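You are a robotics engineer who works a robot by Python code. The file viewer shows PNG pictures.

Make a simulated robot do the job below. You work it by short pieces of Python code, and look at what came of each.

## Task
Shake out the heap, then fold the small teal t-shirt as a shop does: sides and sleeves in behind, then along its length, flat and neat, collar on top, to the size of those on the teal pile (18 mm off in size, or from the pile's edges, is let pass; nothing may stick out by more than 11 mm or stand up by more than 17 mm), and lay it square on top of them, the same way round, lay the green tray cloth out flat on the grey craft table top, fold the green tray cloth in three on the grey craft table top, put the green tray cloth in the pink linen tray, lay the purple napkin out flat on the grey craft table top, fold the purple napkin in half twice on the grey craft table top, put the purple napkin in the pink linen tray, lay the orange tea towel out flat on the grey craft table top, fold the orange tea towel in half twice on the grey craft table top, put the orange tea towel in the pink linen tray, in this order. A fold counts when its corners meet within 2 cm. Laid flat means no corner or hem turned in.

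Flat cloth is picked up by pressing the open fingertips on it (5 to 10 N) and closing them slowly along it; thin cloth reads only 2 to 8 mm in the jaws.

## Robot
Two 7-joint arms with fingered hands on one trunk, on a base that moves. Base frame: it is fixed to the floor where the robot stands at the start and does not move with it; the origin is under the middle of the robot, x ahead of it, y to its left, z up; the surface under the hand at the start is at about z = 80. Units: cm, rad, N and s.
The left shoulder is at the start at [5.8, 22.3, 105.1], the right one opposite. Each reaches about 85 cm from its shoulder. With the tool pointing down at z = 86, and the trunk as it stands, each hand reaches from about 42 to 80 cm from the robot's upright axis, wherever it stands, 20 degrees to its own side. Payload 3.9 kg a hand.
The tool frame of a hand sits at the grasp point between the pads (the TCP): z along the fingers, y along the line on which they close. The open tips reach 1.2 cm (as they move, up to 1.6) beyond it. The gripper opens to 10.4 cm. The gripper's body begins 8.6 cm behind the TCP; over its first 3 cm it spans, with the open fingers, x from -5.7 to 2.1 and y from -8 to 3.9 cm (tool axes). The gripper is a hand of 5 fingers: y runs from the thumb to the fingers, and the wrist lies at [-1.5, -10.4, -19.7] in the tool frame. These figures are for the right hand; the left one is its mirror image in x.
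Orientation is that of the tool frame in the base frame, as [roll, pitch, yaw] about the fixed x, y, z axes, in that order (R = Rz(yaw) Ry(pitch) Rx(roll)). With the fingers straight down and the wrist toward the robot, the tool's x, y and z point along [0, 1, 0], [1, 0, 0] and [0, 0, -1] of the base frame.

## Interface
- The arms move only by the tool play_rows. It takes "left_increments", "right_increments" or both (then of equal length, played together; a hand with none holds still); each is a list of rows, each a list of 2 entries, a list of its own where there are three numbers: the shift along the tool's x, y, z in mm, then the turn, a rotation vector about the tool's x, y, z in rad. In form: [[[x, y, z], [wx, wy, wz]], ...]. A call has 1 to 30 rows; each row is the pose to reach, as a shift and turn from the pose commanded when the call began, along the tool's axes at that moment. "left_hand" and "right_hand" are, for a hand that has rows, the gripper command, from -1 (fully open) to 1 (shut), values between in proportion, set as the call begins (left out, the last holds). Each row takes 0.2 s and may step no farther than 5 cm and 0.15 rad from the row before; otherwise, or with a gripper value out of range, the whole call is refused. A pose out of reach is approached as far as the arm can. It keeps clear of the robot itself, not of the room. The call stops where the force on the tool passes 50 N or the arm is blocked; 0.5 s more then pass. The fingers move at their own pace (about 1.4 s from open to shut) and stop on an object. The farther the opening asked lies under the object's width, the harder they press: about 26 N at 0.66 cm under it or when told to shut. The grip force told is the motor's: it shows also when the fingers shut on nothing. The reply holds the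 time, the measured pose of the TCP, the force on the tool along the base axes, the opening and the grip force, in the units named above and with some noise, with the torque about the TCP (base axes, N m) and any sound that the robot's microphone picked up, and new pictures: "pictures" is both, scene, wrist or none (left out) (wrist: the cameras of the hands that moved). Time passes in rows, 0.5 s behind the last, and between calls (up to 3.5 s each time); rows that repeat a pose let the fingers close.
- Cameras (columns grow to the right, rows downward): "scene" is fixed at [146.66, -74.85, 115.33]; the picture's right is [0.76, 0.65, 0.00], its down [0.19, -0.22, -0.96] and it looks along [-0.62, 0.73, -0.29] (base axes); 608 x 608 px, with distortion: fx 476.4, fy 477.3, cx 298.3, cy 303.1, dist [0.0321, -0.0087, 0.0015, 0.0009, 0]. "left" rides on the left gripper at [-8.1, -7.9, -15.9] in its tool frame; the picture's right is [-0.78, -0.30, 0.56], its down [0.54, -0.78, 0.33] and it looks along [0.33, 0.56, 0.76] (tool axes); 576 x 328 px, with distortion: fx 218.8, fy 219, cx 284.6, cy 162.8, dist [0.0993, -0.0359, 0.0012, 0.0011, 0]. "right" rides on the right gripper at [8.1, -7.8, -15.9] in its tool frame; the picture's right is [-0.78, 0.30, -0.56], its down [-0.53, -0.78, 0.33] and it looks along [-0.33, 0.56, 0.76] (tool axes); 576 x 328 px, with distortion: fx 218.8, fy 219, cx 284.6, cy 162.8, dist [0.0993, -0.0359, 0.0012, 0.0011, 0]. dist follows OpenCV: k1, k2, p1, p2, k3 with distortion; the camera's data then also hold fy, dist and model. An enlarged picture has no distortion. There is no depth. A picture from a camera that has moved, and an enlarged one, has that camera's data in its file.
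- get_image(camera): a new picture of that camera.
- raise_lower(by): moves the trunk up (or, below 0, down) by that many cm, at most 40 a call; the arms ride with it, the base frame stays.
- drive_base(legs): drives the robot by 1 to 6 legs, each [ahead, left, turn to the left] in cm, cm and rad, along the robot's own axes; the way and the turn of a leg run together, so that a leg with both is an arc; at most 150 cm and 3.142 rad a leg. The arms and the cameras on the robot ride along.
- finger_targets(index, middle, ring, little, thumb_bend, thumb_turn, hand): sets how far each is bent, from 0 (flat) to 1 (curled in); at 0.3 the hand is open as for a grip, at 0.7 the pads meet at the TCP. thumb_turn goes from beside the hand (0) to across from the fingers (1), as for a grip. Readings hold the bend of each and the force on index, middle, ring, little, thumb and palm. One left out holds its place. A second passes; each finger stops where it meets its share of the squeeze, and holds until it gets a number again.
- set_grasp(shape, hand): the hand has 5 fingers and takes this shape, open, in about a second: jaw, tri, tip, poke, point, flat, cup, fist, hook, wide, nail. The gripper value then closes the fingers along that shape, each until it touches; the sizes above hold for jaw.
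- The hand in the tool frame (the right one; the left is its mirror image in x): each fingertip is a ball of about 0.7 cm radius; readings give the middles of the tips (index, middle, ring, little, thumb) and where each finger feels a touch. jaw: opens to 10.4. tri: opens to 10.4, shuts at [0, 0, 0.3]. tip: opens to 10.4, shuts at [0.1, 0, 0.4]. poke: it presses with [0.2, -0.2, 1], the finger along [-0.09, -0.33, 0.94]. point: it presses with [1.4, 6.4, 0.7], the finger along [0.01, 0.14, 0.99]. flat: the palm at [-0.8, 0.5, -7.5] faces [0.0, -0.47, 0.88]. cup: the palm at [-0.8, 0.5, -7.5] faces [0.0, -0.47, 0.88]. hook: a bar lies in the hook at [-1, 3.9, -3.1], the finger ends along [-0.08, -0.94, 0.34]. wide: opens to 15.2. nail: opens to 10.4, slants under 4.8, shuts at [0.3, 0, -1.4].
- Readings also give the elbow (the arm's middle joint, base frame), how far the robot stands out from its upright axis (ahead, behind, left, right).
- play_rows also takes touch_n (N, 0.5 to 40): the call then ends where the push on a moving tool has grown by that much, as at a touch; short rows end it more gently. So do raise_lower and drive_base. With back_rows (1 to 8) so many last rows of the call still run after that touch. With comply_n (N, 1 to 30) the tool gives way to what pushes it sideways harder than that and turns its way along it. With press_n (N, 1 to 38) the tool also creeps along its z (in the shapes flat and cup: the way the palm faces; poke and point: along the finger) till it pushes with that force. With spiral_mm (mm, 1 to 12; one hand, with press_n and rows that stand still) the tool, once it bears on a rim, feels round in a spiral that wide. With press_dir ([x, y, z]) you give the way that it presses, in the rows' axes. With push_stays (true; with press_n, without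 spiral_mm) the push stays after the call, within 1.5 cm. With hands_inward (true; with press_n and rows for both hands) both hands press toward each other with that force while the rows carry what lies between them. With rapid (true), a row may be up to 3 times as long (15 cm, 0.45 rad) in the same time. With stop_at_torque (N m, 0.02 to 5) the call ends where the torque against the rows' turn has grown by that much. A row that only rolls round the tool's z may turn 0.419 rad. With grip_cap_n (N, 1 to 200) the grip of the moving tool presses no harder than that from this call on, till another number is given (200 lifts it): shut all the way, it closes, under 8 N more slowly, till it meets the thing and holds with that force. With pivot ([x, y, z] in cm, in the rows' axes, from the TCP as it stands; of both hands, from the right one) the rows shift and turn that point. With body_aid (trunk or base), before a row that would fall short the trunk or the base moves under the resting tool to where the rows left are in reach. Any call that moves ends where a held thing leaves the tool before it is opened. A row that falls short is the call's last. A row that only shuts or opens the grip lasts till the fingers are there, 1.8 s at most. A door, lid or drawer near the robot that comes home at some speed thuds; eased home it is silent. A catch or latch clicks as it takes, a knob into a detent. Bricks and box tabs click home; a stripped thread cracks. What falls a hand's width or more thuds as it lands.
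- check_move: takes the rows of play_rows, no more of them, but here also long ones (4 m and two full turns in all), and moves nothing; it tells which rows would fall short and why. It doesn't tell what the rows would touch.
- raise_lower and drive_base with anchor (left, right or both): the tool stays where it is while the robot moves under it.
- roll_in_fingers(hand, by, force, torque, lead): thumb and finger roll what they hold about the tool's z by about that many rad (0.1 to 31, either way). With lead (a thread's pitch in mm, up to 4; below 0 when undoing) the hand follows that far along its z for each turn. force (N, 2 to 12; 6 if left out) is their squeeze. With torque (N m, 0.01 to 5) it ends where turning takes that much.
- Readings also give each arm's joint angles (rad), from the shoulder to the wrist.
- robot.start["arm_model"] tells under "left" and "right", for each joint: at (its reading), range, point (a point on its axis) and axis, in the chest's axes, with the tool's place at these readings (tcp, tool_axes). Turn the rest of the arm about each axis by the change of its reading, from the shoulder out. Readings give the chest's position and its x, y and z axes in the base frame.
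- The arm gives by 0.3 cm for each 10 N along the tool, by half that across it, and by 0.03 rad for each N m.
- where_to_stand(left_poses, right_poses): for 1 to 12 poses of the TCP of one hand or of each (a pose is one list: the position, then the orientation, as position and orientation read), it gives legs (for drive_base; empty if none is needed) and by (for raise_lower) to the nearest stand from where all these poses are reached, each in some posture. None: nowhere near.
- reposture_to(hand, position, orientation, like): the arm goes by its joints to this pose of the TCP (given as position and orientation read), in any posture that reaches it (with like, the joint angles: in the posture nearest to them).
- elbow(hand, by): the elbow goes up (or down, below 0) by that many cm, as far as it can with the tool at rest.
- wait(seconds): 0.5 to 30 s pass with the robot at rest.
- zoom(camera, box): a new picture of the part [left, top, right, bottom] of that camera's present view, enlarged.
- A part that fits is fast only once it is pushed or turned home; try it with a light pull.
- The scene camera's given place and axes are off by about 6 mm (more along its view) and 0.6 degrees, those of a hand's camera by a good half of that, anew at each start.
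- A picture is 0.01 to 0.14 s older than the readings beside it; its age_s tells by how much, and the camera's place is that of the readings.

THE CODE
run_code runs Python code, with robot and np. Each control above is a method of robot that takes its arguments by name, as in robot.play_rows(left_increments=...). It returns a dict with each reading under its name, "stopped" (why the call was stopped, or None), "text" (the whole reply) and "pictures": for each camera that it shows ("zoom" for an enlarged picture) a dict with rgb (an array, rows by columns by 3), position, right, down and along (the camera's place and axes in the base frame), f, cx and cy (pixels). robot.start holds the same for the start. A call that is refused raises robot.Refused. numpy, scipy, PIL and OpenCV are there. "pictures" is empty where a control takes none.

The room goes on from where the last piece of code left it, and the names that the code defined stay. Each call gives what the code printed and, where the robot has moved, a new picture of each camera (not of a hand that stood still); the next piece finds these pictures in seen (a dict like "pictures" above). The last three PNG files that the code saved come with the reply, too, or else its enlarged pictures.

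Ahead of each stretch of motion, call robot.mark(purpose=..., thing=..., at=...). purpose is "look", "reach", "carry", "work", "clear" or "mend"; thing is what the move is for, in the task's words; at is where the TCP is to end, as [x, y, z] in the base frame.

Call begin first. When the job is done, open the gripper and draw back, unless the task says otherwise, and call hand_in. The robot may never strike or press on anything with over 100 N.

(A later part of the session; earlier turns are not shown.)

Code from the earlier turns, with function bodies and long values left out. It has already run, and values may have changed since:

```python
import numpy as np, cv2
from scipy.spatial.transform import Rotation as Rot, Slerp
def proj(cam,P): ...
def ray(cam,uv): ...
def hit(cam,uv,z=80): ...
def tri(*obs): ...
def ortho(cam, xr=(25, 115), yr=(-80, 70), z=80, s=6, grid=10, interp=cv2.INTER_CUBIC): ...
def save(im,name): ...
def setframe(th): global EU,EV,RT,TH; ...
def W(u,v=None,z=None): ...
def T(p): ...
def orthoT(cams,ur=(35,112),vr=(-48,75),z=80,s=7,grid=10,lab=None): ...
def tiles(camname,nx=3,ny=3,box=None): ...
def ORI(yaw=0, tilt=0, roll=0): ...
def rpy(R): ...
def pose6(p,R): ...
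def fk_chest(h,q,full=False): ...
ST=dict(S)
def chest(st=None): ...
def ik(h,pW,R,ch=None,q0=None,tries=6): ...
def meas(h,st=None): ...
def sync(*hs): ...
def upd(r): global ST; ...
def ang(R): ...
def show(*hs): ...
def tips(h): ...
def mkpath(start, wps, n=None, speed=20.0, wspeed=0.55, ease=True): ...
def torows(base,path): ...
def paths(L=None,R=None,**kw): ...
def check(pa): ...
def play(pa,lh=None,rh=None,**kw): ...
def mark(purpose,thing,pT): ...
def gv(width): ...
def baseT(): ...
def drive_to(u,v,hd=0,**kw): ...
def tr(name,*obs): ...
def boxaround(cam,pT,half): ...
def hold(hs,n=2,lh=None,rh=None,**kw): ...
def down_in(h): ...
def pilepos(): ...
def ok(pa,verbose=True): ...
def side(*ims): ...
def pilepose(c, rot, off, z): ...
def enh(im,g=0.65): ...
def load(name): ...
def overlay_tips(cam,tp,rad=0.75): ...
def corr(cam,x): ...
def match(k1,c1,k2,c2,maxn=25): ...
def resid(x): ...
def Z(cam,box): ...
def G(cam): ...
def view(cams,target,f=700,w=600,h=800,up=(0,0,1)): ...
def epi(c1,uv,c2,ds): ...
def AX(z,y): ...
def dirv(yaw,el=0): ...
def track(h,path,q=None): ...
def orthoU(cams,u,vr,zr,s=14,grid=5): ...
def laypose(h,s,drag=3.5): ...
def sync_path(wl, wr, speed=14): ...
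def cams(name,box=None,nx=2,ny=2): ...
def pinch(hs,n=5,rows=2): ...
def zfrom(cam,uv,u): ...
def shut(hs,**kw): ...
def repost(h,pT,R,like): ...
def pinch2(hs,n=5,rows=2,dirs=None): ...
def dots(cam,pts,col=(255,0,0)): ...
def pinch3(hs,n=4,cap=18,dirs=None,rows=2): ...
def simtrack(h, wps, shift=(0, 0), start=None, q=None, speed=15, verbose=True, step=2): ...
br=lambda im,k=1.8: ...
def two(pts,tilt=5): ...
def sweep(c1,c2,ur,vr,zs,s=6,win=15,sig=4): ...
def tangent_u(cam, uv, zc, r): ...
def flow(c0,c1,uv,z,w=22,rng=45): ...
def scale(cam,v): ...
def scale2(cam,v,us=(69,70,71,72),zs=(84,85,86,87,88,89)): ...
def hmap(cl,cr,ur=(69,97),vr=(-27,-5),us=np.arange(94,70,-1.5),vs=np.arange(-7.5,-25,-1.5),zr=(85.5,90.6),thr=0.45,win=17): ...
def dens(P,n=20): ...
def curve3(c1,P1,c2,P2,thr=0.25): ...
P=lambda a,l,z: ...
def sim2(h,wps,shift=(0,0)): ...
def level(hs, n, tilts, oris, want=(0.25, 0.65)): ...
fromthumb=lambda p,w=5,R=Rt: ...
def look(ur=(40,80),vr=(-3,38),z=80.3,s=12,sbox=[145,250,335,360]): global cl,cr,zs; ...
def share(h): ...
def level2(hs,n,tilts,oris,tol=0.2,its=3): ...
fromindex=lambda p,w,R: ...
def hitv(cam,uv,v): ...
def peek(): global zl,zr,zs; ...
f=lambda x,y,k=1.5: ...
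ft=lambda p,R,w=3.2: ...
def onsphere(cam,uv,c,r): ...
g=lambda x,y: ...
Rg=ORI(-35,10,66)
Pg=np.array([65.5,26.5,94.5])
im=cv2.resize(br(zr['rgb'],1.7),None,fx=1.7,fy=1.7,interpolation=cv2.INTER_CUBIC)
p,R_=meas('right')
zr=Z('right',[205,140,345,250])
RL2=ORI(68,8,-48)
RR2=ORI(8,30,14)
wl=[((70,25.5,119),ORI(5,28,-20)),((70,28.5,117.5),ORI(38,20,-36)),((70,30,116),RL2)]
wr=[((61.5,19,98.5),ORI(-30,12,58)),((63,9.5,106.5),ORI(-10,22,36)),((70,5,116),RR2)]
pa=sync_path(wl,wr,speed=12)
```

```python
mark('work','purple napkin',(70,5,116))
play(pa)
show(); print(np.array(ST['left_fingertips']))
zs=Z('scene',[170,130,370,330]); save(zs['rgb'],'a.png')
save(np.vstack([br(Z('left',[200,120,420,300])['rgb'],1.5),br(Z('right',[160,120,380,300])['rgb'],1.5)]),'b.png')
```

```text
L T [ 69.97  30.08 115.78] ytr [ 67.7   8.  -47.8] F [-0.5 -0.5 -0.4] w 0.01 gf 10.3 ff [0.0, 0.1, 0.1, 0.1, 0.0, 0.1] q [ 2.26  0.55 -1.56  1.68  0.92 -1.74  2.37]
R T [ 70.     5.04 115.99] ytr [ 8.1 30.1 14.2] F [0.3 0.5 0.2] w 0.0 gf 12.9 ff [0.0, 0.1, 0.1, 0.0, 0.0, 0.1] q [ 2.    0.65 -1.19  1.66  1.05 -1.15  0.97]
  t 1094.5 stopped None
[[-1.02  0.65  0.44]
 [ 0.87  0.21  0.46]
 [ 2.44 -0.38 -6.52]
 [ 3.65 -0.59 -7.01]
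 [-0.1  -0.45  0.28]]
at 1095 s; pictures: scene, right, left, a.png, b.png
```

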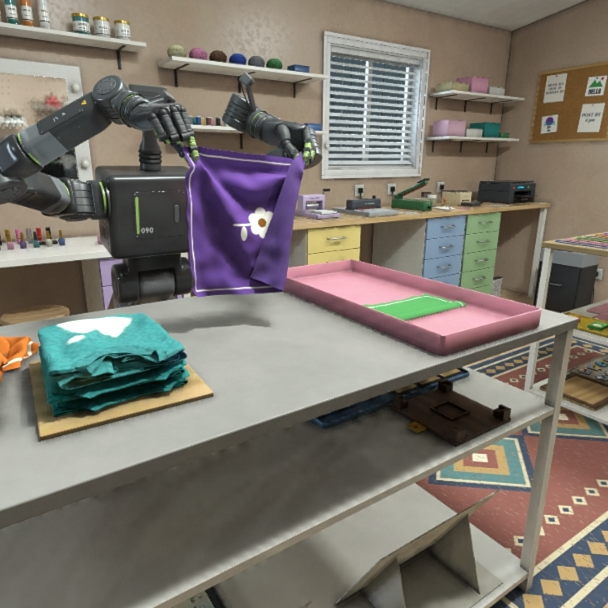

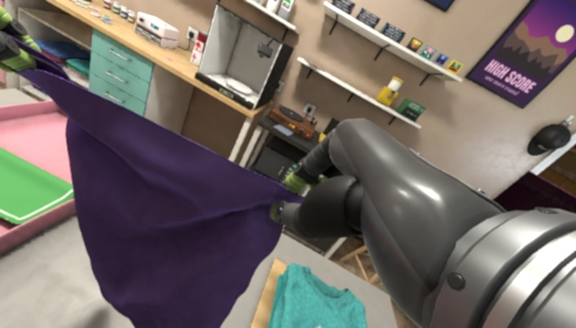

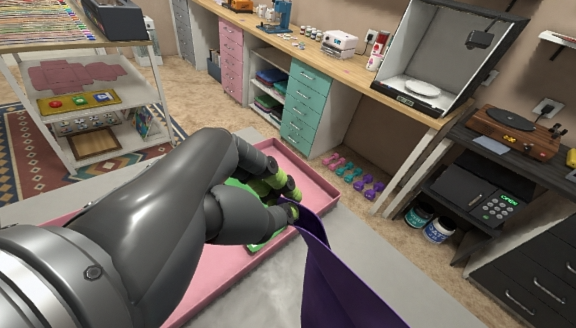

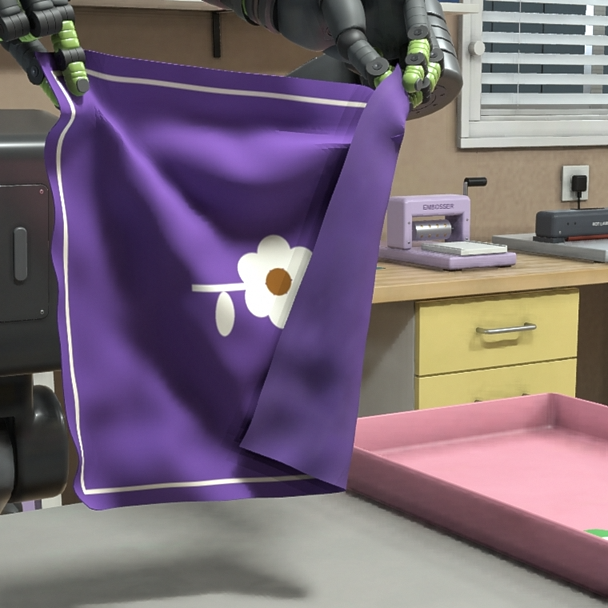

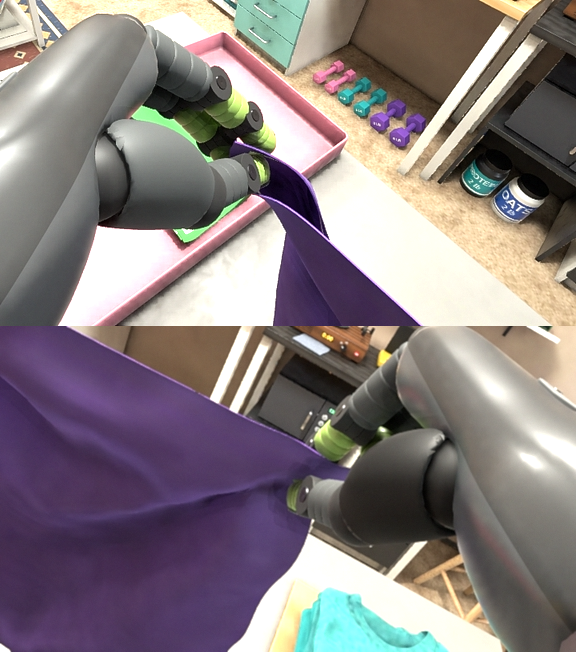

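```python
res=[]
for pos in [(76,30,112),(80,30,110)]:
  for yw in (85,100,115,130):
    for tl in (-30,-15,0,15):
        for rl in (-75,-60,-45,-30):
            R_=ORI(yw,tl,rl); e,qmin,qmax,q,el=sim2('left',[(pos,R_)])
            if e<0.05:
                A=T(R_.T); e2=(A[2]-A[0])/2**.5; e4=(A[2]+A[0])/2**.5
                d=np.array([0.5,0,-0.87]); hh=np.array([0,-1.,0]); zt=(d+hh)/2**.5; xt=(hh-d)/2**.5; Rt_=np.array([xt,np.cross(zt,xt),zt])
                tw=np.degrees(Rot.from_matrix(A.T@Rt_).magnitude())
                res.append((round(tw),pos,(yw,tl,rl),np.round(e2,2),np.round(e4,2),q,el))
res.sort(key=lambda r:r[0])
for r in res[:14]: print(r)
print(len(res))
```

```text
(64, (76, 30, 112), (130, -30, -30), array([ 0.82,  0.52, -0.22]), array([ 0.11, -0.54, -0.84]), array([ 2.17, -0.07, -1.43,  0.34,  1.13, -1.95,  2.8 ]), array([ 42.,  32., 118.]))
(67, (76, 30, 112), (115, -30, -30), array([ 0.93,  0.29, -0.22]), array([-0.03, -0.55, -0.84]), array([ 2.15,  0.13, -1.4 ,  0.68,  1.19, -1.92,  2.71]), array([ 43.,  38., 118.]))
(73, (76, 30, 112), (100, -30, -30), array([ 0.97,  0.04, -0.22]), array([-0.17, -0.52, -0.84]), array([ 2.14,  0.24, -1.39,  0.82,  1.24, -1.85,  2.52]), array([ 42.,  42., 118.]))
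(73, (80, 30, 110), (100, -30, -30), array([ 0.97,  0.04, -0.22]), array([-0.17, -0.52, -0.84]), array([ 2.12,  0.09, -1.41,  0.49,  1.2 , -1.73,  2.36]), array([ 43.,  37., 117.]))
(76, (76, 30, 112), (115, -30, -45), array([0.91, 0.42, 0.  ]), array([ 0.21, -0.45, -0.87]), array([ 2.06,  0.18, -1.3 ,  0.96,  0.93, -1.97,  2.98]), array([ 44.,  40., 115.]))
(76, (80, 30, 110), (115, -30, -45), array([0.91, 0.42, 0.  ]), array([ 0.21, -0.45, -0.87]), array([ 2.08,  0.08, -1.45,  0.7 ,  1.  , -1.8 ,  2.91]), array([ 44.,  37., 116.]))
(80, (76, 30, 112), (100, -30, -45), array([0.98, 0.17, 0.  ]), array([ 0.09, -0.49, -0.87]), array([ 2.11,  0.33, -1.4 ,  1.13,  1.1 , -1.81,  2.85]), array([ 42.,  45., 116.]))
(80, (80, 30, 110), (100, -30, -45), array([0.98, 0.17, 0.  ]), array([ 0.09, -0.49, -0.87]), array([ 2.07,  0.24, -1.42,  0.93,  1.06, -1.7 ,  2.76]), array([ 43.,  42., 115.]))
(81, (76, 30, 112), (85, -30, -30), array([ 0.95, -0.21, -0.22]), array([-0.3 , -0.46, -0.84]), array([ 2.14,  0.31, -1.37,  0.88,  1.31, -1.76,  2.28]), array([ 42.,  44., 117.]))
(81, (80, 30, 110), (85, -30, -30), array([ 0.95, -0.21, -0.22]), array([-0.3 , -0.46, -0.84]), array([ 2.11,  0.18, -1.39,  0.59,  1.27, -1.66,  2.14]), array([ 43.,  40., 117.]))
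(82, (76, 30, 112), (100, -15, -30), array([ 0.96,  0.1 , -0.25]), array([-0.21, -0.29, -0.93]), array([ 2.17,  0.1 , -1.51,  0.69,  1.13, -1.91,  2.39]), array([ 43.,  37., 119.]))
(85, (76, 30, 112), (85, -30, -45), array([ 1.  , -0.09,  0.  ]), array([-0.04, -0.5 , -0.87]), array([ 2.09,  0.43, -1.38,  1.22,  1.17, -1.68,  2.62]), array([ 41.,  48., 116.]))
(85, (76, 30, 112), (115, -15, -45), array([0.91, 0.42, 0.  ]), array([ 0.11, -0.23, -0.97]), array([ 2.14,  0.05, -1.54,  0.77,  0.97, -1.99,  2.81]), array([ 43.,  36., 117.]))
(85, (80, 30, 110), (85, -30, -45), array([ 1.  , -0.09,  0.  ]), array([-0.04, -0.5 , -0.87]), array([ 2.06,  0.36, -1.4 ,  1.03,  1.13, -1.58,  2.54]), array([ 43.,  46., 115.]))
77
at 1095 s; pictures: none, as the robot has not moved
```

```python
res=[]
for pos in [(73,30,113)]:
  for yw in (70,85,100,115,130):
    for tl in (-75,-60,-45,-30):
        for rl in (-45,-30,-15,0):
            R_=ORI(yw,tl,rl); e,qmin,qmax,q,el=sim2('left',[(pos,R_)])
            if e<0.05:
                A=T(R_.T); e2=(A[2]-A[0])/2**.5; e4=(A[2]+A[0])/2**.5
                d=np.array([0.5,0,-0.87]); hh=np.array([0,-1.,0]); zt=(d+hh)/2**.5; xt=(hh-d)/2**.5; Rt_=np.array([xt,np.cross(zt,xt),zt])
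                tw=np.degrees(Rot.from_matrix(A.T@Rt_).magnitude())
                res.append((round(tw),pos,(yw,tl,rl),np.round(e2,2),np.round(e4,2),q,el))
res.sort(key=lambda r:r[0])
for r in res[:18]: print(r)
print(len(res))
```

```text
(44, (73, 30, 113), (130, -45, 0), array([ 0.86,  0.07, -0.5 ]), array([-0.22, -0.84, -0.5 ]), array([ 2.18,  0.18, -1.31,  0.45,  1.55, -1.99,  2.61]), array([ 42.,  40., 119.]))
(45, (73, 30, 113), (130, -60, 0), array([ 0.94, -0.01, -0.35]), array([-0.15, -0.92, -0.35]), array([ 2.05,  0.44, -1.14,  0.93,  1.6 , -1.81,  2.84]), array([ 42.,  48., 115.]))
(50, (73, 30, 113), (130, -45, -15), array([ 0.89,  0.29, -0.35]), array([ 0.01, -0.79, -0.61]), array([ 2.13,  0.28, -1.25,  0.84,  1.39, -1.96,  2.97]), array([ 42.,  43., 117.]))
(51, (73, 30, 113), (130, -75, 0), array([ 0.98, -0.07, -0.18]), array([-0.1 , -0.98, -0.18]), array([ 1.92,  0.62, -1.06,  1.21,  1.66, -1.55,  2.92]), array([ 40.,  54., 111.]))
(52, (73, 30, 113), (115, -60, 0), array([ 0.9 , -0.26, -0.35]), array([-0.38, -0.85, -0.35]), array([ 2.07,  0.38, -1.16,  0.72,  1.66, -1.85,  2.47]), array([ 42.,  47., 116.]))
(53, (73, 30, 113), (115, -60, -15), array([ 0.97, -0.03, -0.25]), array([-0.14, -0.89, -0.43]), array([ 2.04,  0.49, -1.16,  1.07,  1.55, -1.74,  2.83]), array([ 41.,  50., 114.]))
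(55, (73, 30, 113), (115, -75, -15), array([ 0.99, -0.07, -0.13]), array([-0.1 , -0.97, -0.22]), array([ 1.92,  0.64, -1.08,  1.26,  1.63, -1.52,  2.9 ]), array([ 39.,  54., 111.]))
(55, (73, 30, 113), (115, -45, -15), array([ 0.93,  0.05, -0.35]), array([-0.19, -0.77, -0.61]), array([ 2.13,  0.31, -1.26,  0.82,  1.45, -1.92,  2.69]), array([ 42.,  44., 117.]))
(56, (73, 30, 113), (115, -75, 0), array([ 0.93, -0.32, -0.18]), array([-0.35, -0.92, -0.18]), array([ 1.94,  0.56, -1.06,  0.98,  1.78, -1.64,  2.55]), array([ 41.,  52., 111.]))
(59, (73, 30, 113), (100, -75, -30), array([ 0.99, -0.08, -0.07]), array([-0.09, -0.96, -0.25]), array([ 1.91,  0.67, -1.08,  1.32,  1.6 , -1.47,  2.89]), array([ 39.,  55., 110.]))
(60, (73, 30, 113), (100, -75, -15), array([ 0.94, -0.33, -0.13]), array([-0.35, -0.91, -0.22]), array([ 1.93,  0.59, -1.07,  1.04,  1.76, -1.6 ,  2.53]), array([ 40.,  53., 111.]))
(60, (73, 30, 113), (100, -60, -15), array([ 0.93, -0.28, -0.25]), array([-0.36, -0.83, -0.43]), array([ 2.05,  0.46, -1.16,  0.91,  1.63, -1.76,  2.48]), array([ 41.,  49., 115.]))
(60, (73, 30, 113), (115, -30, -15), array([ 0.89,  0.14, -0.43]), array([-0.27, -0.6 , -0.75]), array([ 2.24,  0.08, -1.57,  0.46,  1.5 , -1.99,  2.46]), array([ 42.,  37., 121.]))
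(61, (73, 30, 113), (100, -75, -45), array([0.98, 0.17, 0.  ]), array([ 0.17, -0.95, -0.26]), array([ 1.53,  0.28, -0.31,  1.5 ,  0.76, -1.93,  2.98]), array([ 44.,  45., 100.]))
(61, (73, 30, 113), (100, -60, -30), array([ 0.99, -0.05, -0.13]), array([-0.11, -0.87, -0.48]), array([ 2.02,  0.56, -1.17,  1.22,  1.5 , -1.65,  2.82]), array([ 40.,  52., 113.]))
(61, (73, 30, 113), (115, -45, -30), array([ 0.95,  0.24, -0.18]), array([ 0.05, -0.73, -0.68]), array([ 2.05,  0.36, -1.15,  1.1 ,  1.21, -1.94,  2.98]), array([ 42.,  46., 115.]))
(62, (73, 30, 113), (100, -60, 0), array([ 0.8 , -0.48, -0.35]), array([-0.59, -0.73, -0.35]), array([ 2.15,  0.19, -1.2 ,  0.24,  1.65, -1.94,  1.96]), array([ 42.,  40., 118.]))
(63, (73, 30, 113), (85, -75, -45), array([ 1.  , -0.09,  0.  ]), array([-0.08, -0.96, -0.26]), array([ 1.89,  0.7 , -1.09,  1.38,  1.57, -1.4 ,  2.89]), array([ 39.,  56., 110.]))
48
at 1095 s; pictures: none, as the robot has not moved
```

```python
RL3=ORI(115,-58,-14)
for pth in ([((74,30,112),RL3),((76,30,106),RL3),((66,30,95),RL3),((54,30,84),RL3)],):
    print(sim2('left',pth))
mark('work','purple napkin',(74,30.3,112))
pa=sync_path([((72,30,114),ORI(92,-25,-32)),((74,30.3,112),RL3)],[((72,5,114),RR2),((74,4.8,112),RR2)],speed=12)
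if ok(pa): play(pa)
show(); print(np.array(ST['left_fingertips']))
zs=Z('scene',[170,130,370,330]); save(zs['rgb'],'a.png')
```

```text
(np.float64(0.46), array([ 0.7 ,  0.45, -1.54,  0.99,  0.9 , -1.99,  2.39]), array([ 2.25,  0.67, -0.31,  2.24,  1.53, -1.57,  2.98]), array([ 0.7 ,  0.54, -0.31,  2.24,  0.9 , -1.99,  2.98]), array([29., 52., 81.]))
OK
L T [ 74.    30.56 111.79] ytr [114.8 -58.2 -14.1] F [-0.6 -0.8 -0.4] w 0.01 gf 9.9 ff [0.1, 0.1, 0.0, 0.1, 0.0, 0.1] q [ 2.03  0.47 -1.16  1.01  1.52 -1.76  2.77]
R T [ 74.01   4.79 112.08] ytr [ 8.1 30.1 14.2] F [-0.   0.4  0.4] w 0.0 gf 13.0 ff [0.1, 0.0, 0.0, 0.0, 0.0, 0.0] q [ 1.92  0.63 -1.24  1.58  1.   -1.03  0.94]
  t 1098.7 stopped None
[[-0.96  0.63  0.52]
 [ 0.87  0.21  0.46]
 [ 2.44 -0.38 -6.52]
 [ 3.65 -0.59 -7.01]
 [-0.1  -0.45  0.28]]
at 1099 s; pictures: scene, right, left, a.png
```

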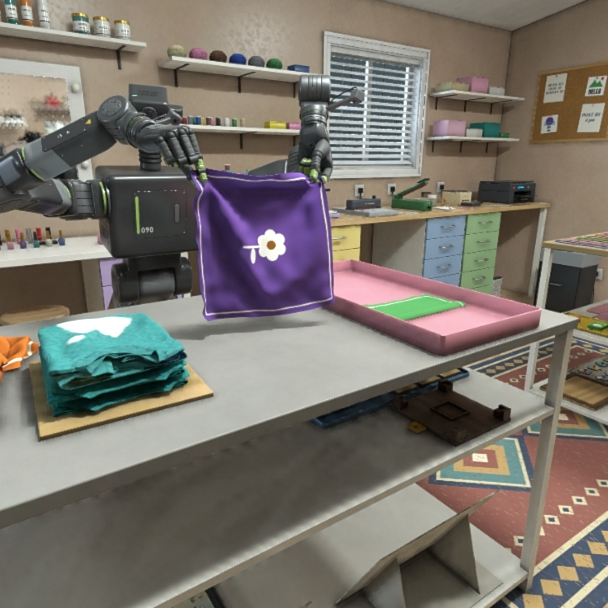

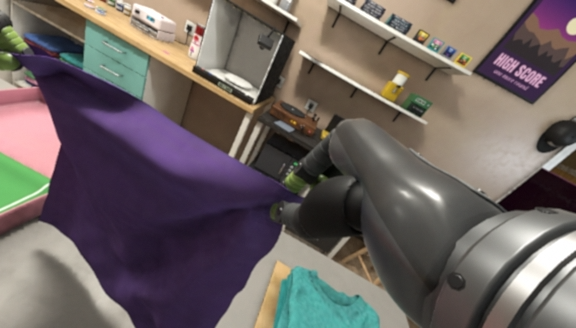

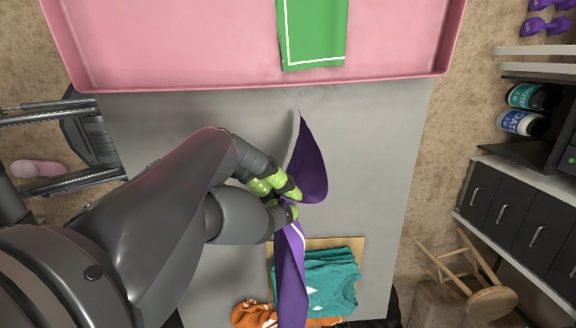

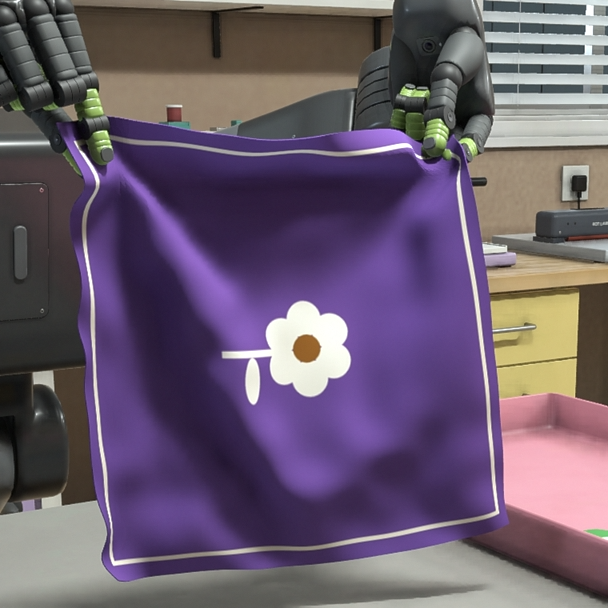

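```python
l=G('left'); r_=G('right')
tr('BL',(l,(300,110)),(zs,(508,523))); 
print('BR',np.round(zfrom(zs,(120,581),75),1) if True else '')
for Re in [ORI(100,-50,-10),ORI(90,-45,-10),ORI(80,-40,-10),ORI(90,-40,0),ORI(100,-45,5),ORI(75,-35,0)]:
    print(np.round(ang(Re)),sim2('left',[((77,30.3,108),RL3),((70,30.3,100),RL3),((60,30.3,90),Re),((51,30.3,83),Re)]))
for Re in [ORI(15,15,5),ORI(20,20,10),ORI(10,10,10)]:
    print(np.round(ang(Re)),sim2('right',[((77,4.3,108),RR2),((70,4.3,100),RR2),((60,4.3,90),Re),((51,4.3,83),Re)]))
```

```text
BL [78.86 33.63 84.89] [0.44 0.44]
BR [75.   4.8 84.3]
[100. -50. -10.] (np.float64(0.0), array([ 1.34,  0.41, -1.28,  0.89,  1.37, -1.73,  2.69]), array([ 2.01,  1.03, -1.16,  2.21,  1.53, -1.45,  2.98]), array([ 1.34,  1.03, -1.16,  2.21,  1.37, -1.49,  2.98]), array([30., 63., 98.]))
[ 90. -45. -10.] (np.float64(0.0), array([ 1.49,  0.41, -1.31,  0.89,  1.42, -1.73,  2.63]), array([ 2.01,  1.01, -1.17,  2.16,  1.53, -1.51,  2.95]), array([ 1.49,  1.01, -1.31,  2.16,  1.42, -1.51,  2.81]), array([ 31.,  63., 101.]))
[ 80. -40. -10.] (np.float64(0.0), array([ 1.53,  0.41, -1.34,  0.89,  1.41, -1.73,  2.46]), array([ 2.01,  0.96, -1.17,  2.13,  1.52, -1.57,  2.96]), array([ 1.53,  0.96, -1.34,  2.13,  1.41, -1.57,  2.64]), array([ 33.,  62., 101.]))
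[ 90. -40.  -0.] (np.float64(0.0), array([ 1.54,  0.41, -1.33,  0.89,  1.49, -1.77,  2.49]), array([ 2.01,  0.91, -1.17,  2.03,  1.58, -1.59,  2.97]), array([ 1.54,  0.91, -1.33,  2.03,  1.52, -1.66,  2.67]), array([ 34.,  61., 101.]))
[100. -45.   5.] (np.float64(0.0), array([ 1.5 ,  0.41, -1.28,  0.89,  1.49, -1.75,  2.57]), array([ 2.01,  0.94, -1.17,  2.01,  1.65, -1.6 ,  2.97]), array([ 1.5 ,  0.94, -1.28,  2.01,  1.59, -1.61,  2.73]), array([ 33.,  62., 100.]))
[ 75. -35.   0.] (np.float64(0.0), array([ 1.59,  0.41, -1.37,  0.89,  1.49, -1.82,  2.23]), array([ 2.01,  0.85, -1.17,  2.  ,  1.55, -1.6 ,  2.96]), array([ 1.59,  0.85, -1.37,  2.  ,  1.49, -1.72,  2.43]), array([ 35.,  60., 102.]))
[15. 15.  5.] (np.float64(0.0), array([ 1.44,  0.61, -1.49,  1.5 ,  0.46, -1.29,  0.9 ]), array([ 1.89,  0.9 , -1.25,  2.44,  0.99, -0.92,  1.4 ]), array([ 1.44,  0.9 , -1.49,  2.44,  0.46, -1.29,  1.4 ]), array([ 34., -33.,  98.]))
[20. 20. 10.] (np.float64(0.0), array([ 1.32,  0.61, -1.44,  1.5 ,  0.38, -1.02,  0.9 ]), array([ 1.89,  1.02, -1.25,  2.44,  0.99, -0.92,  1.34]), array([ 1.32,  1.02, -1.44,  2.44,  0.38, -1.02,  1.34]), array([ 30., -35.,  97.]))
[10. 10. 10.] (np.float64(0.0), array([ 1.46,  0.61, -1.46,  1.5 ,  0.59, -1.29,  0.9 ]), array([ 1.89,  0.9 , -1.25,  2.41,  0.99, -0.92,  1.46]), array([ 1.46,  0.9 , -1.46,  2.41,  0.59, -1.29,  1.46]), array([ 34., -33.,  99.]))
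at 1101 s; pictures: none, as the robot has not moved
```

```python
RL4=ORI(90,-40,0); RR4=ORI(15,15,5)
wl=[((74.5,29.6,108),RL3),((72,29.3,104.3),RL3),((66,29.3,97),ORI(105,-50,-8)),((58,29.3,89),RL4),((50.8,29.3,83),RL4)]
wr=[((77,3.4,108),RR2),((73.5,3.0,104),RR2),((66.5,3.0,97),ORI(10,24,10)),((58.5,3.0,89),RR4),((51.3,3.0,83),RR4)]
pa=sync_path(wl,wr,speed=11)
mark('work','purple napkin',(51.3,3,83))
if ok(pa): play(pa)
show(); look((42,86),(-4,40))
```

```text
OK
L T [50.67 29.53 82.95] ytr [ 90.  -40.    0.4] F [ 0.3  0.7 -0.3] w 0.01 gf 9.8 ff [0.1, 0.1, 0.0, 0.0, 0.1, 0.0] q [ 1.54  0.89 -1.33  2.04  1.52 -1.66  2.7 ]
R T [51.32  2.96 82.91] ytr [15.1 14.8  5. ] F [0.3 0.2 0.1] w 0.0 gf 13.0 ff [0.0, 0.0, 0.1, 0.0, 0.0, 0.1] q [ 1.44  0.95 -1.48  2.44  0.48 -1.26  1.38]
  t 1105.7 stopped None
at 1106 s; pictures: scene, right, left, b.png, c.png, a.png
```

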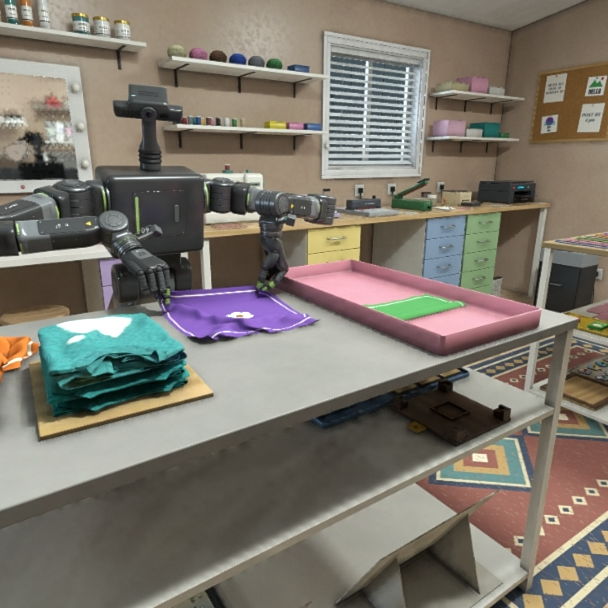

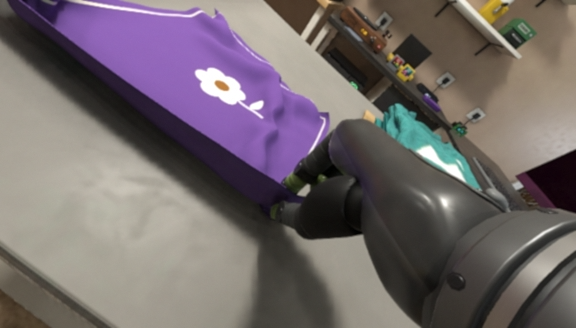

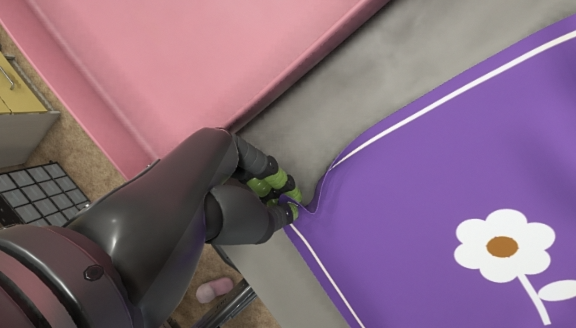

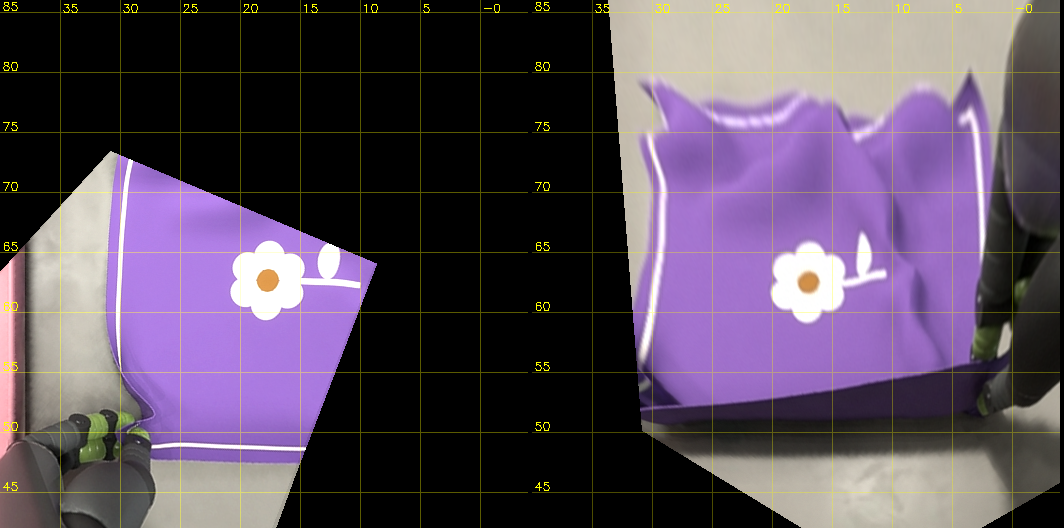

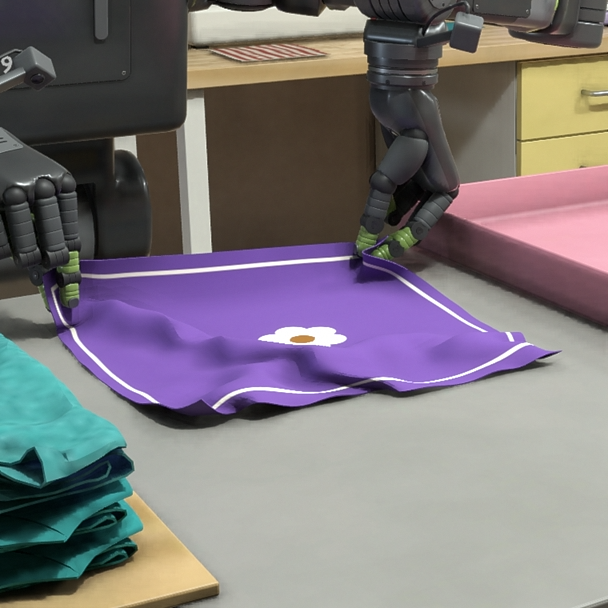

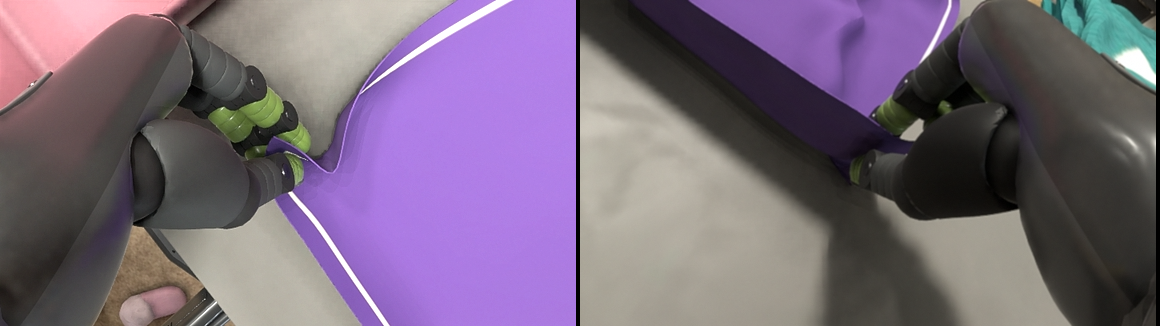

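```python
z1=Z('scene',[180,300,260,355]); z2=Z('scene',[250,295,330,350]); z3=Z('right',[190,0,350,160])
save(z1['rgb'],'a.png'); save(z2['rgb'],'b.png'); save(cv2.resize(br(z3['rgb'],1.3),None,fx=1.7,fy=1.7,interpolation=cv2.INTER_CUBIC),'c.png')
```

```text
at 1106 s; pictures: a.png, b.png, c.png
```

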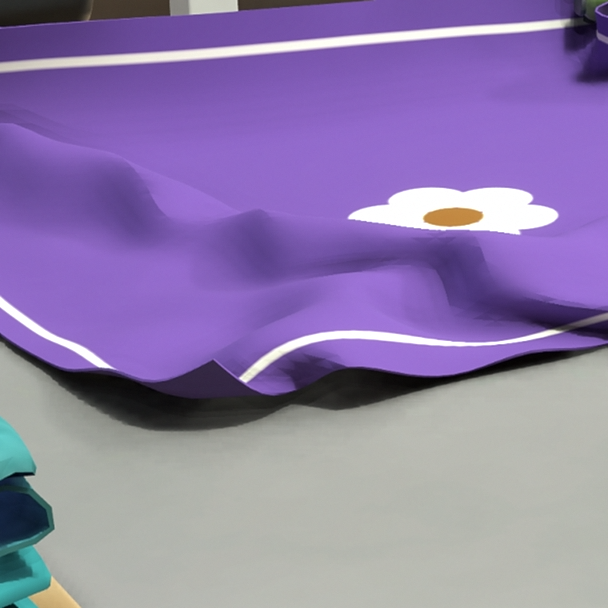

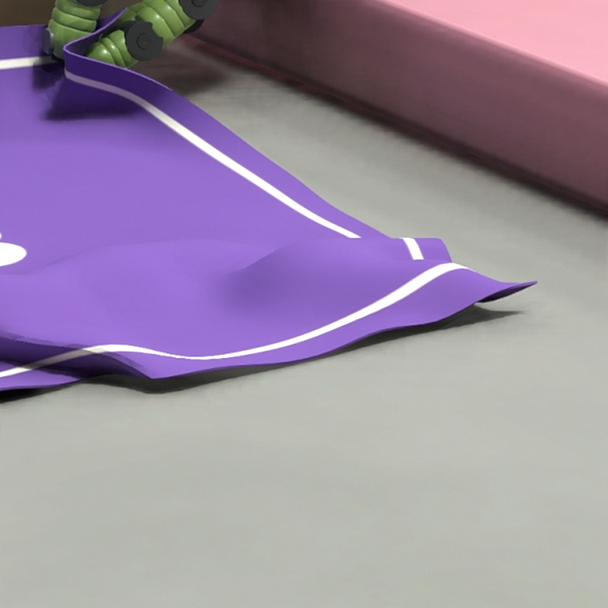

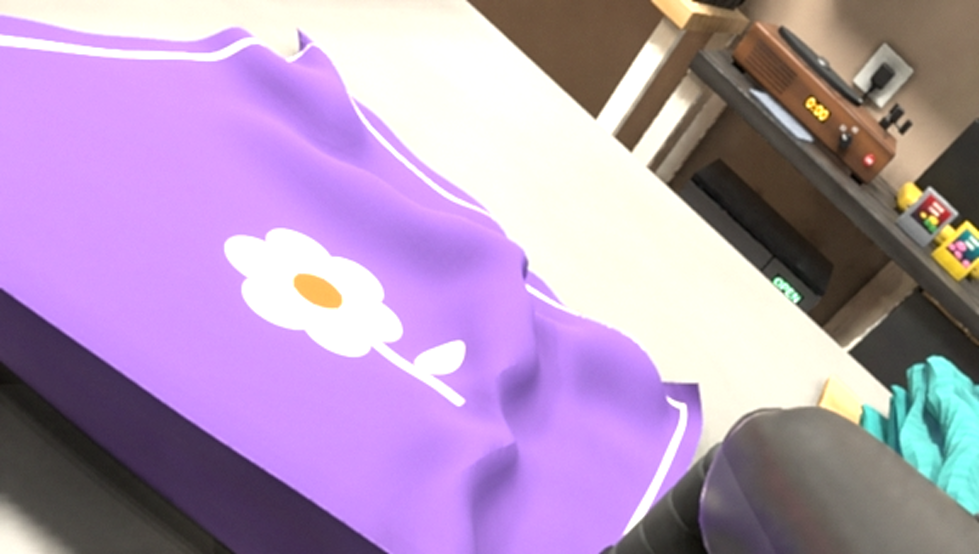

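```python
RR5=ORI(12,16,-4); RL5=ORI(90,-40,0)
wl=[((49.0,30.0,82.0),RL5)]; wr=[((49.6,2.8,81.5),RR5)]
print(sim2('right',wr+[((48.5,-3,81.9),RR5),((50,-4,88),RR5)]))
print(sim2('left',wl+[((44.8,32,82.8),RL5),((46,30,90),ORI(60,-25,0))]))
pa=sync_path(wl,wr,speed=5)
if ok(pa): play(pa,touch_n=6)
show()
mark('clear','purple napkin',(48.5,-3,82))
wl=[((48.6,30.2,82.7),RL5),((45.0,31.6,83.0),RL5)]; wr=[((49.6,2.2,81.8),RR5),((48.6,-2.6,82.0),RR5)]
pa=sync_path(wl,wr,speed=4.5)
if ok(pa): play(pa,lh=gv(2.2),rh=gv(2.6))
show(); look((42,86),(-4,40))
```

```text
(np.float64(2.21), array([ 1.41,  0.72, -2.55,  2.47,  0.34, -1.53,  1.41]), array([ 2.61,  0.9 , -1.51,  2.49,  0.65, -0.94,  2.  ]), array([ 2.61,  0.82, -2.55,  2.49,  0.65, -0.94,  1.78]), array([ 29., -32., 121.]))
(np.float64(0.0), array([ 1.51,  0.8 , -1.33,  2.09,  1.51, -1.94,  2.39]), array([ 1.75,  1.05, -1.31,  2.26,  1.59, -1.64,  2.75]), array([ 1.75,  0.8 , -1.31,  2.18,  1.59, -1.94,  2.39]), array([ 37.,  58., 105.]))
OK
L T [48.94 30.09 81.77] ytr [ 90.  -39.9   0.4] F [ 0.6 -2.   1.6] w 0.01 gf 9.5 ff [0.0, 2.4, 0.0, 0.0, 0.0, 0.1] q [ 1.52  0.94 -1.33  2.11  1.51 -1.65  2.72]
R T [49.48  2.89 81.55] ytr [11.9 16.  -4.2] F [-0.2  0.1  1.6] w 0.0 gf 12.8 ff [0.0, 0.0, 0.0, 0.0, 0.0, 0.0] q [ 1.44  0.8  -1.57  2.51  0.33 -1.59  1.45]
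  t 1107.2 stopped None
right hand would fall short: row 3, 4, 5, 6, 7, 8 (row 3: joint 4 at its end (1 is at the shoulder); short by 0.8 cm and 0.0 rad; the last pose is in reach with the trunk moved by 5.0 cm; with body_aid the robot looks for a place from which the rows are in rea
L T [48.94 30.09 81.77] ytr [ 90.  -39.9   0.4] F [ 0.6 -2.   1.6] w 0.01 gf 9.5 ff [0.0, 2.4, 0.0, 0.0, 0.0, 0.1] q [ 1.52  0.94 -1.33  2.11  1.51 -1.65  2.72]
R T [49.48  2.89 81.55] ytr [11.9 16.  -4.2] F [-0.2  0.1  1.6] w 0.0 gf 12.8 ff [0.0, 0.0, 0.0, 0.0, 0.0, 0.0] q [ 1.44  0.8  -1.57  2.51  0.33 -1.59  1.45]
  t 1107.2 stopped None
at 1107 s; pictures: scene, right, left, b.png, c.png, a.png
```

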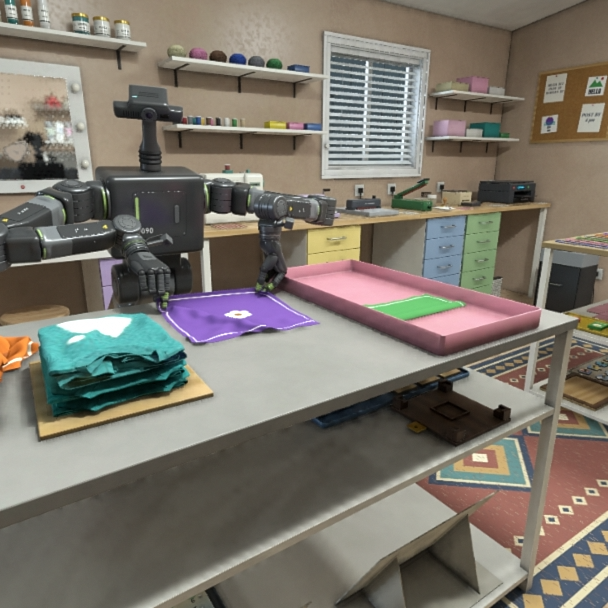

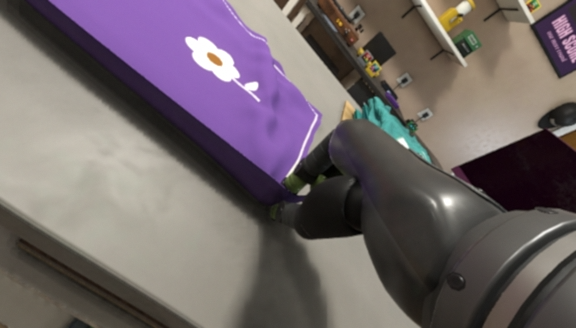

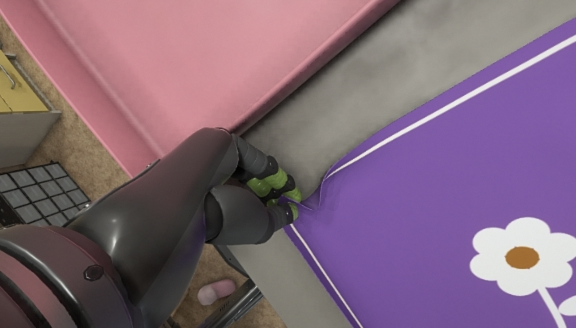

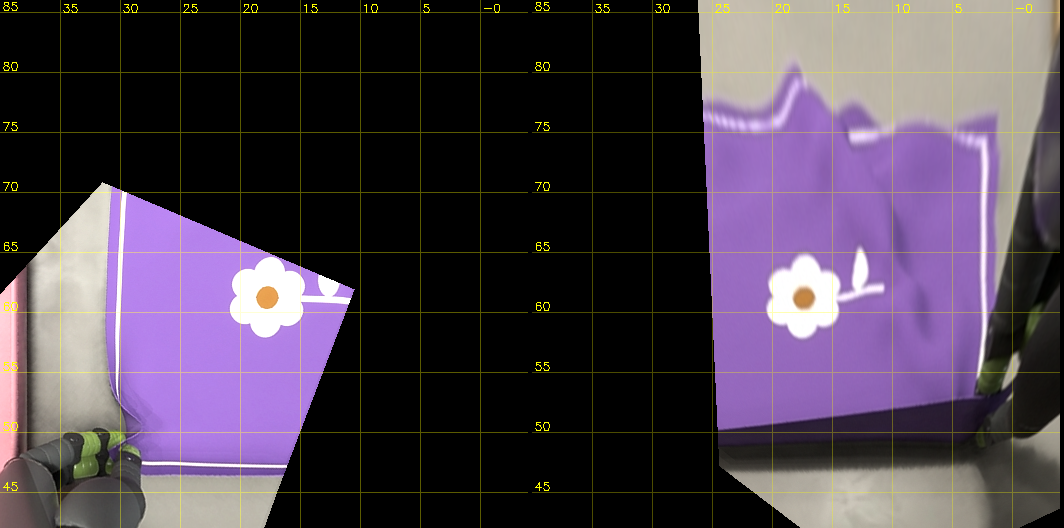

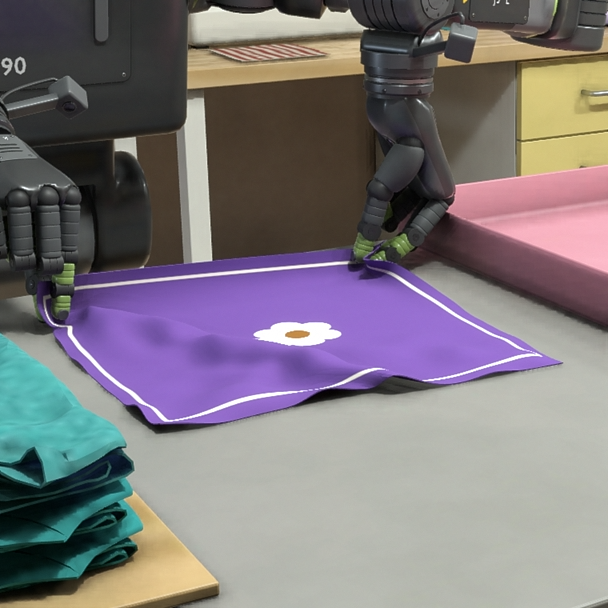

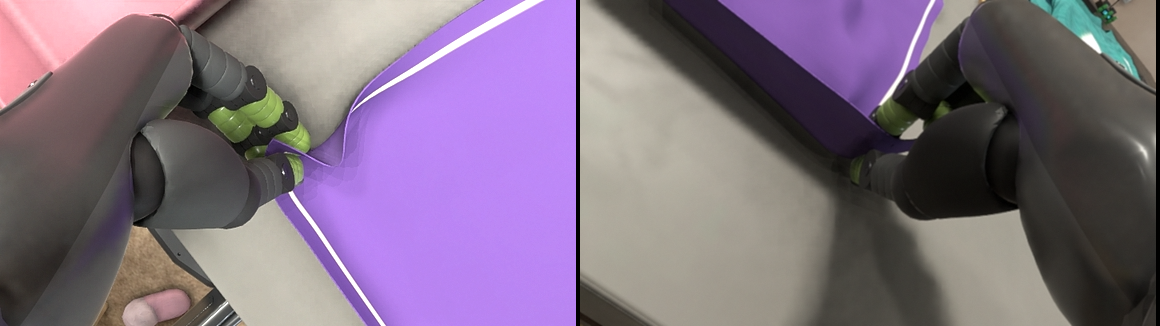

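```python
RR6=ORI(12,4,-4)
wl=[((48.6,30.2,82.7),RL5),((45.0,31.6,83.0),RL5)]; wr=[((49.4,2.3,81.9),ORI(12,13,-4)),((48.0,-2.6,82.2),RR6)]
pa=sync_path(wl,wr,speed=4.5)
if ok(pa): play(pa,lh=gv(2.2),rh=gv(2.6))
show(); look((42,86),(-4,40))
```

```text
OK
L T [44.97 31.63 82.74] ytr [ 89.7 -40.    0. ] F [ 0.2 -2.   0.5] w 2.38 gf 0.0 ff [0.1, 1.5, 0.0, 0.1, 0.0, 0.0] q [ 1.51  1.05 -1.3   2.26  1.54 -1.65  2.76]
R T [48.07 -2.64 82.2 ] ytr [11.9  4.2 -3.9] F [-0.9  0.2 -0.2] w 2.62 gf 0.1 ff [0.0, 0.1, 0.1, 0.0, 0.0, 0.0] q [ 1.5   1.   -1.46  2.5   0.71 -1.47  1.28]
  t 1109.3 stopped None
at 1109 s; pictures: scene, right, left, b.png, c.png, a.png
```

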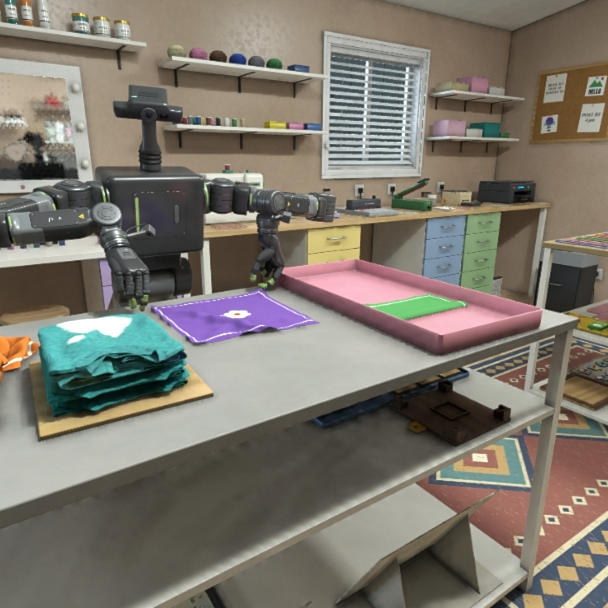

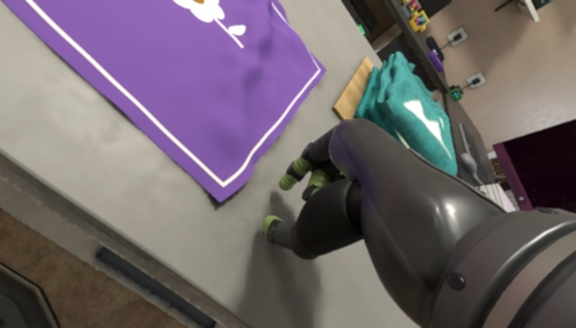

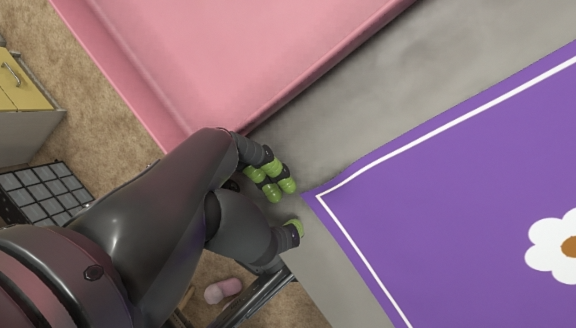

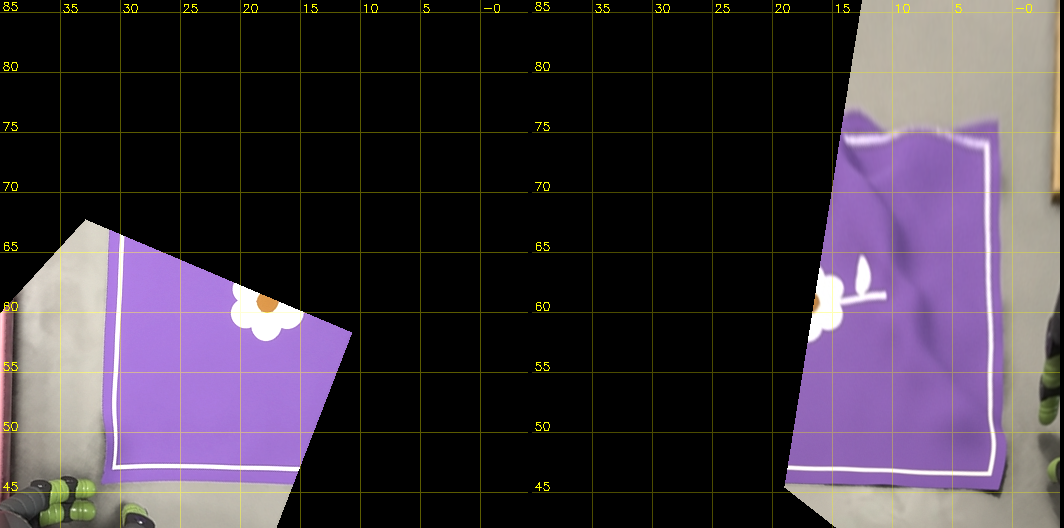

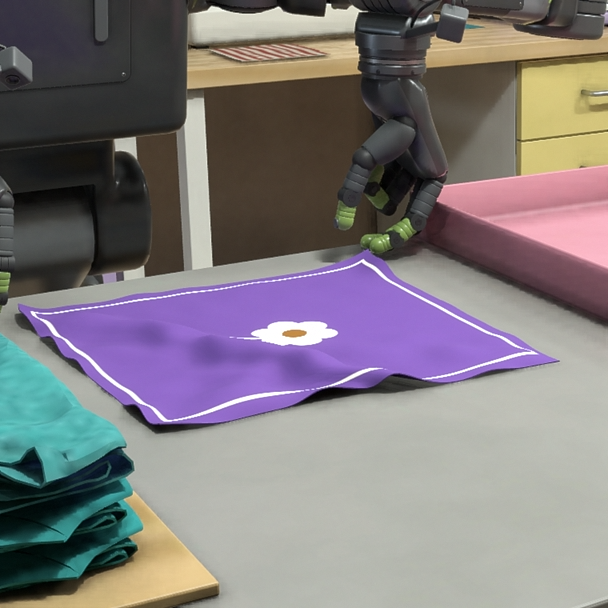

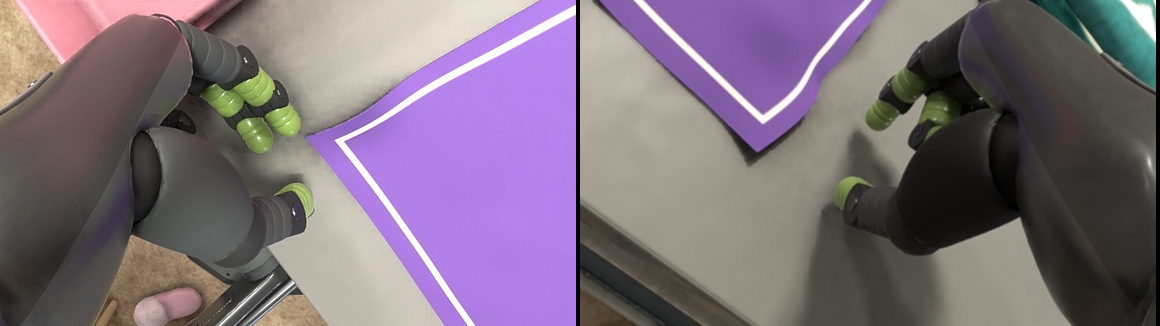

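```python
zq=Z('scene',[215,310,295,350]); save(zq['rgb'],'a.png')
for n_,uv in [('FL',(558,361)),('FR',(157,425)),('NL',(368,251)),('NR',(19,305))]: print(n_,np.round(T(hit(zs,uv,80.3)),1))
for uv in [(385,372),(432,385),(310,398),(220,420)]: print(uv,np.round(zfrom(zs,uv,75.5),1))
print(np.round(zfrom(zs,(150,322),58),1),np.round(zfrom(zs,(290,347),70),1))
save(orthoT([zs],(42,80),(-3,36),80.3,s=16,grid=5),'b.png')
```

```text
FL [77.9 30.  80.3]
FR [74.7  1.5 80.3]
NL [43.9 33.1 80.3]
NR [44.1  1.7 80.3]
(385, 372) [75.5 17.4 81.1]
(432, 385) [75.5 21.1 79.5]
(310, 398) [75.5 11.7 80.4]
(220, 420) [75.5  5.3 80.1]
[58.   7.4 81.7] [70.  13.  82.1]
at 1109 s; pictures: a.png, b.png
```

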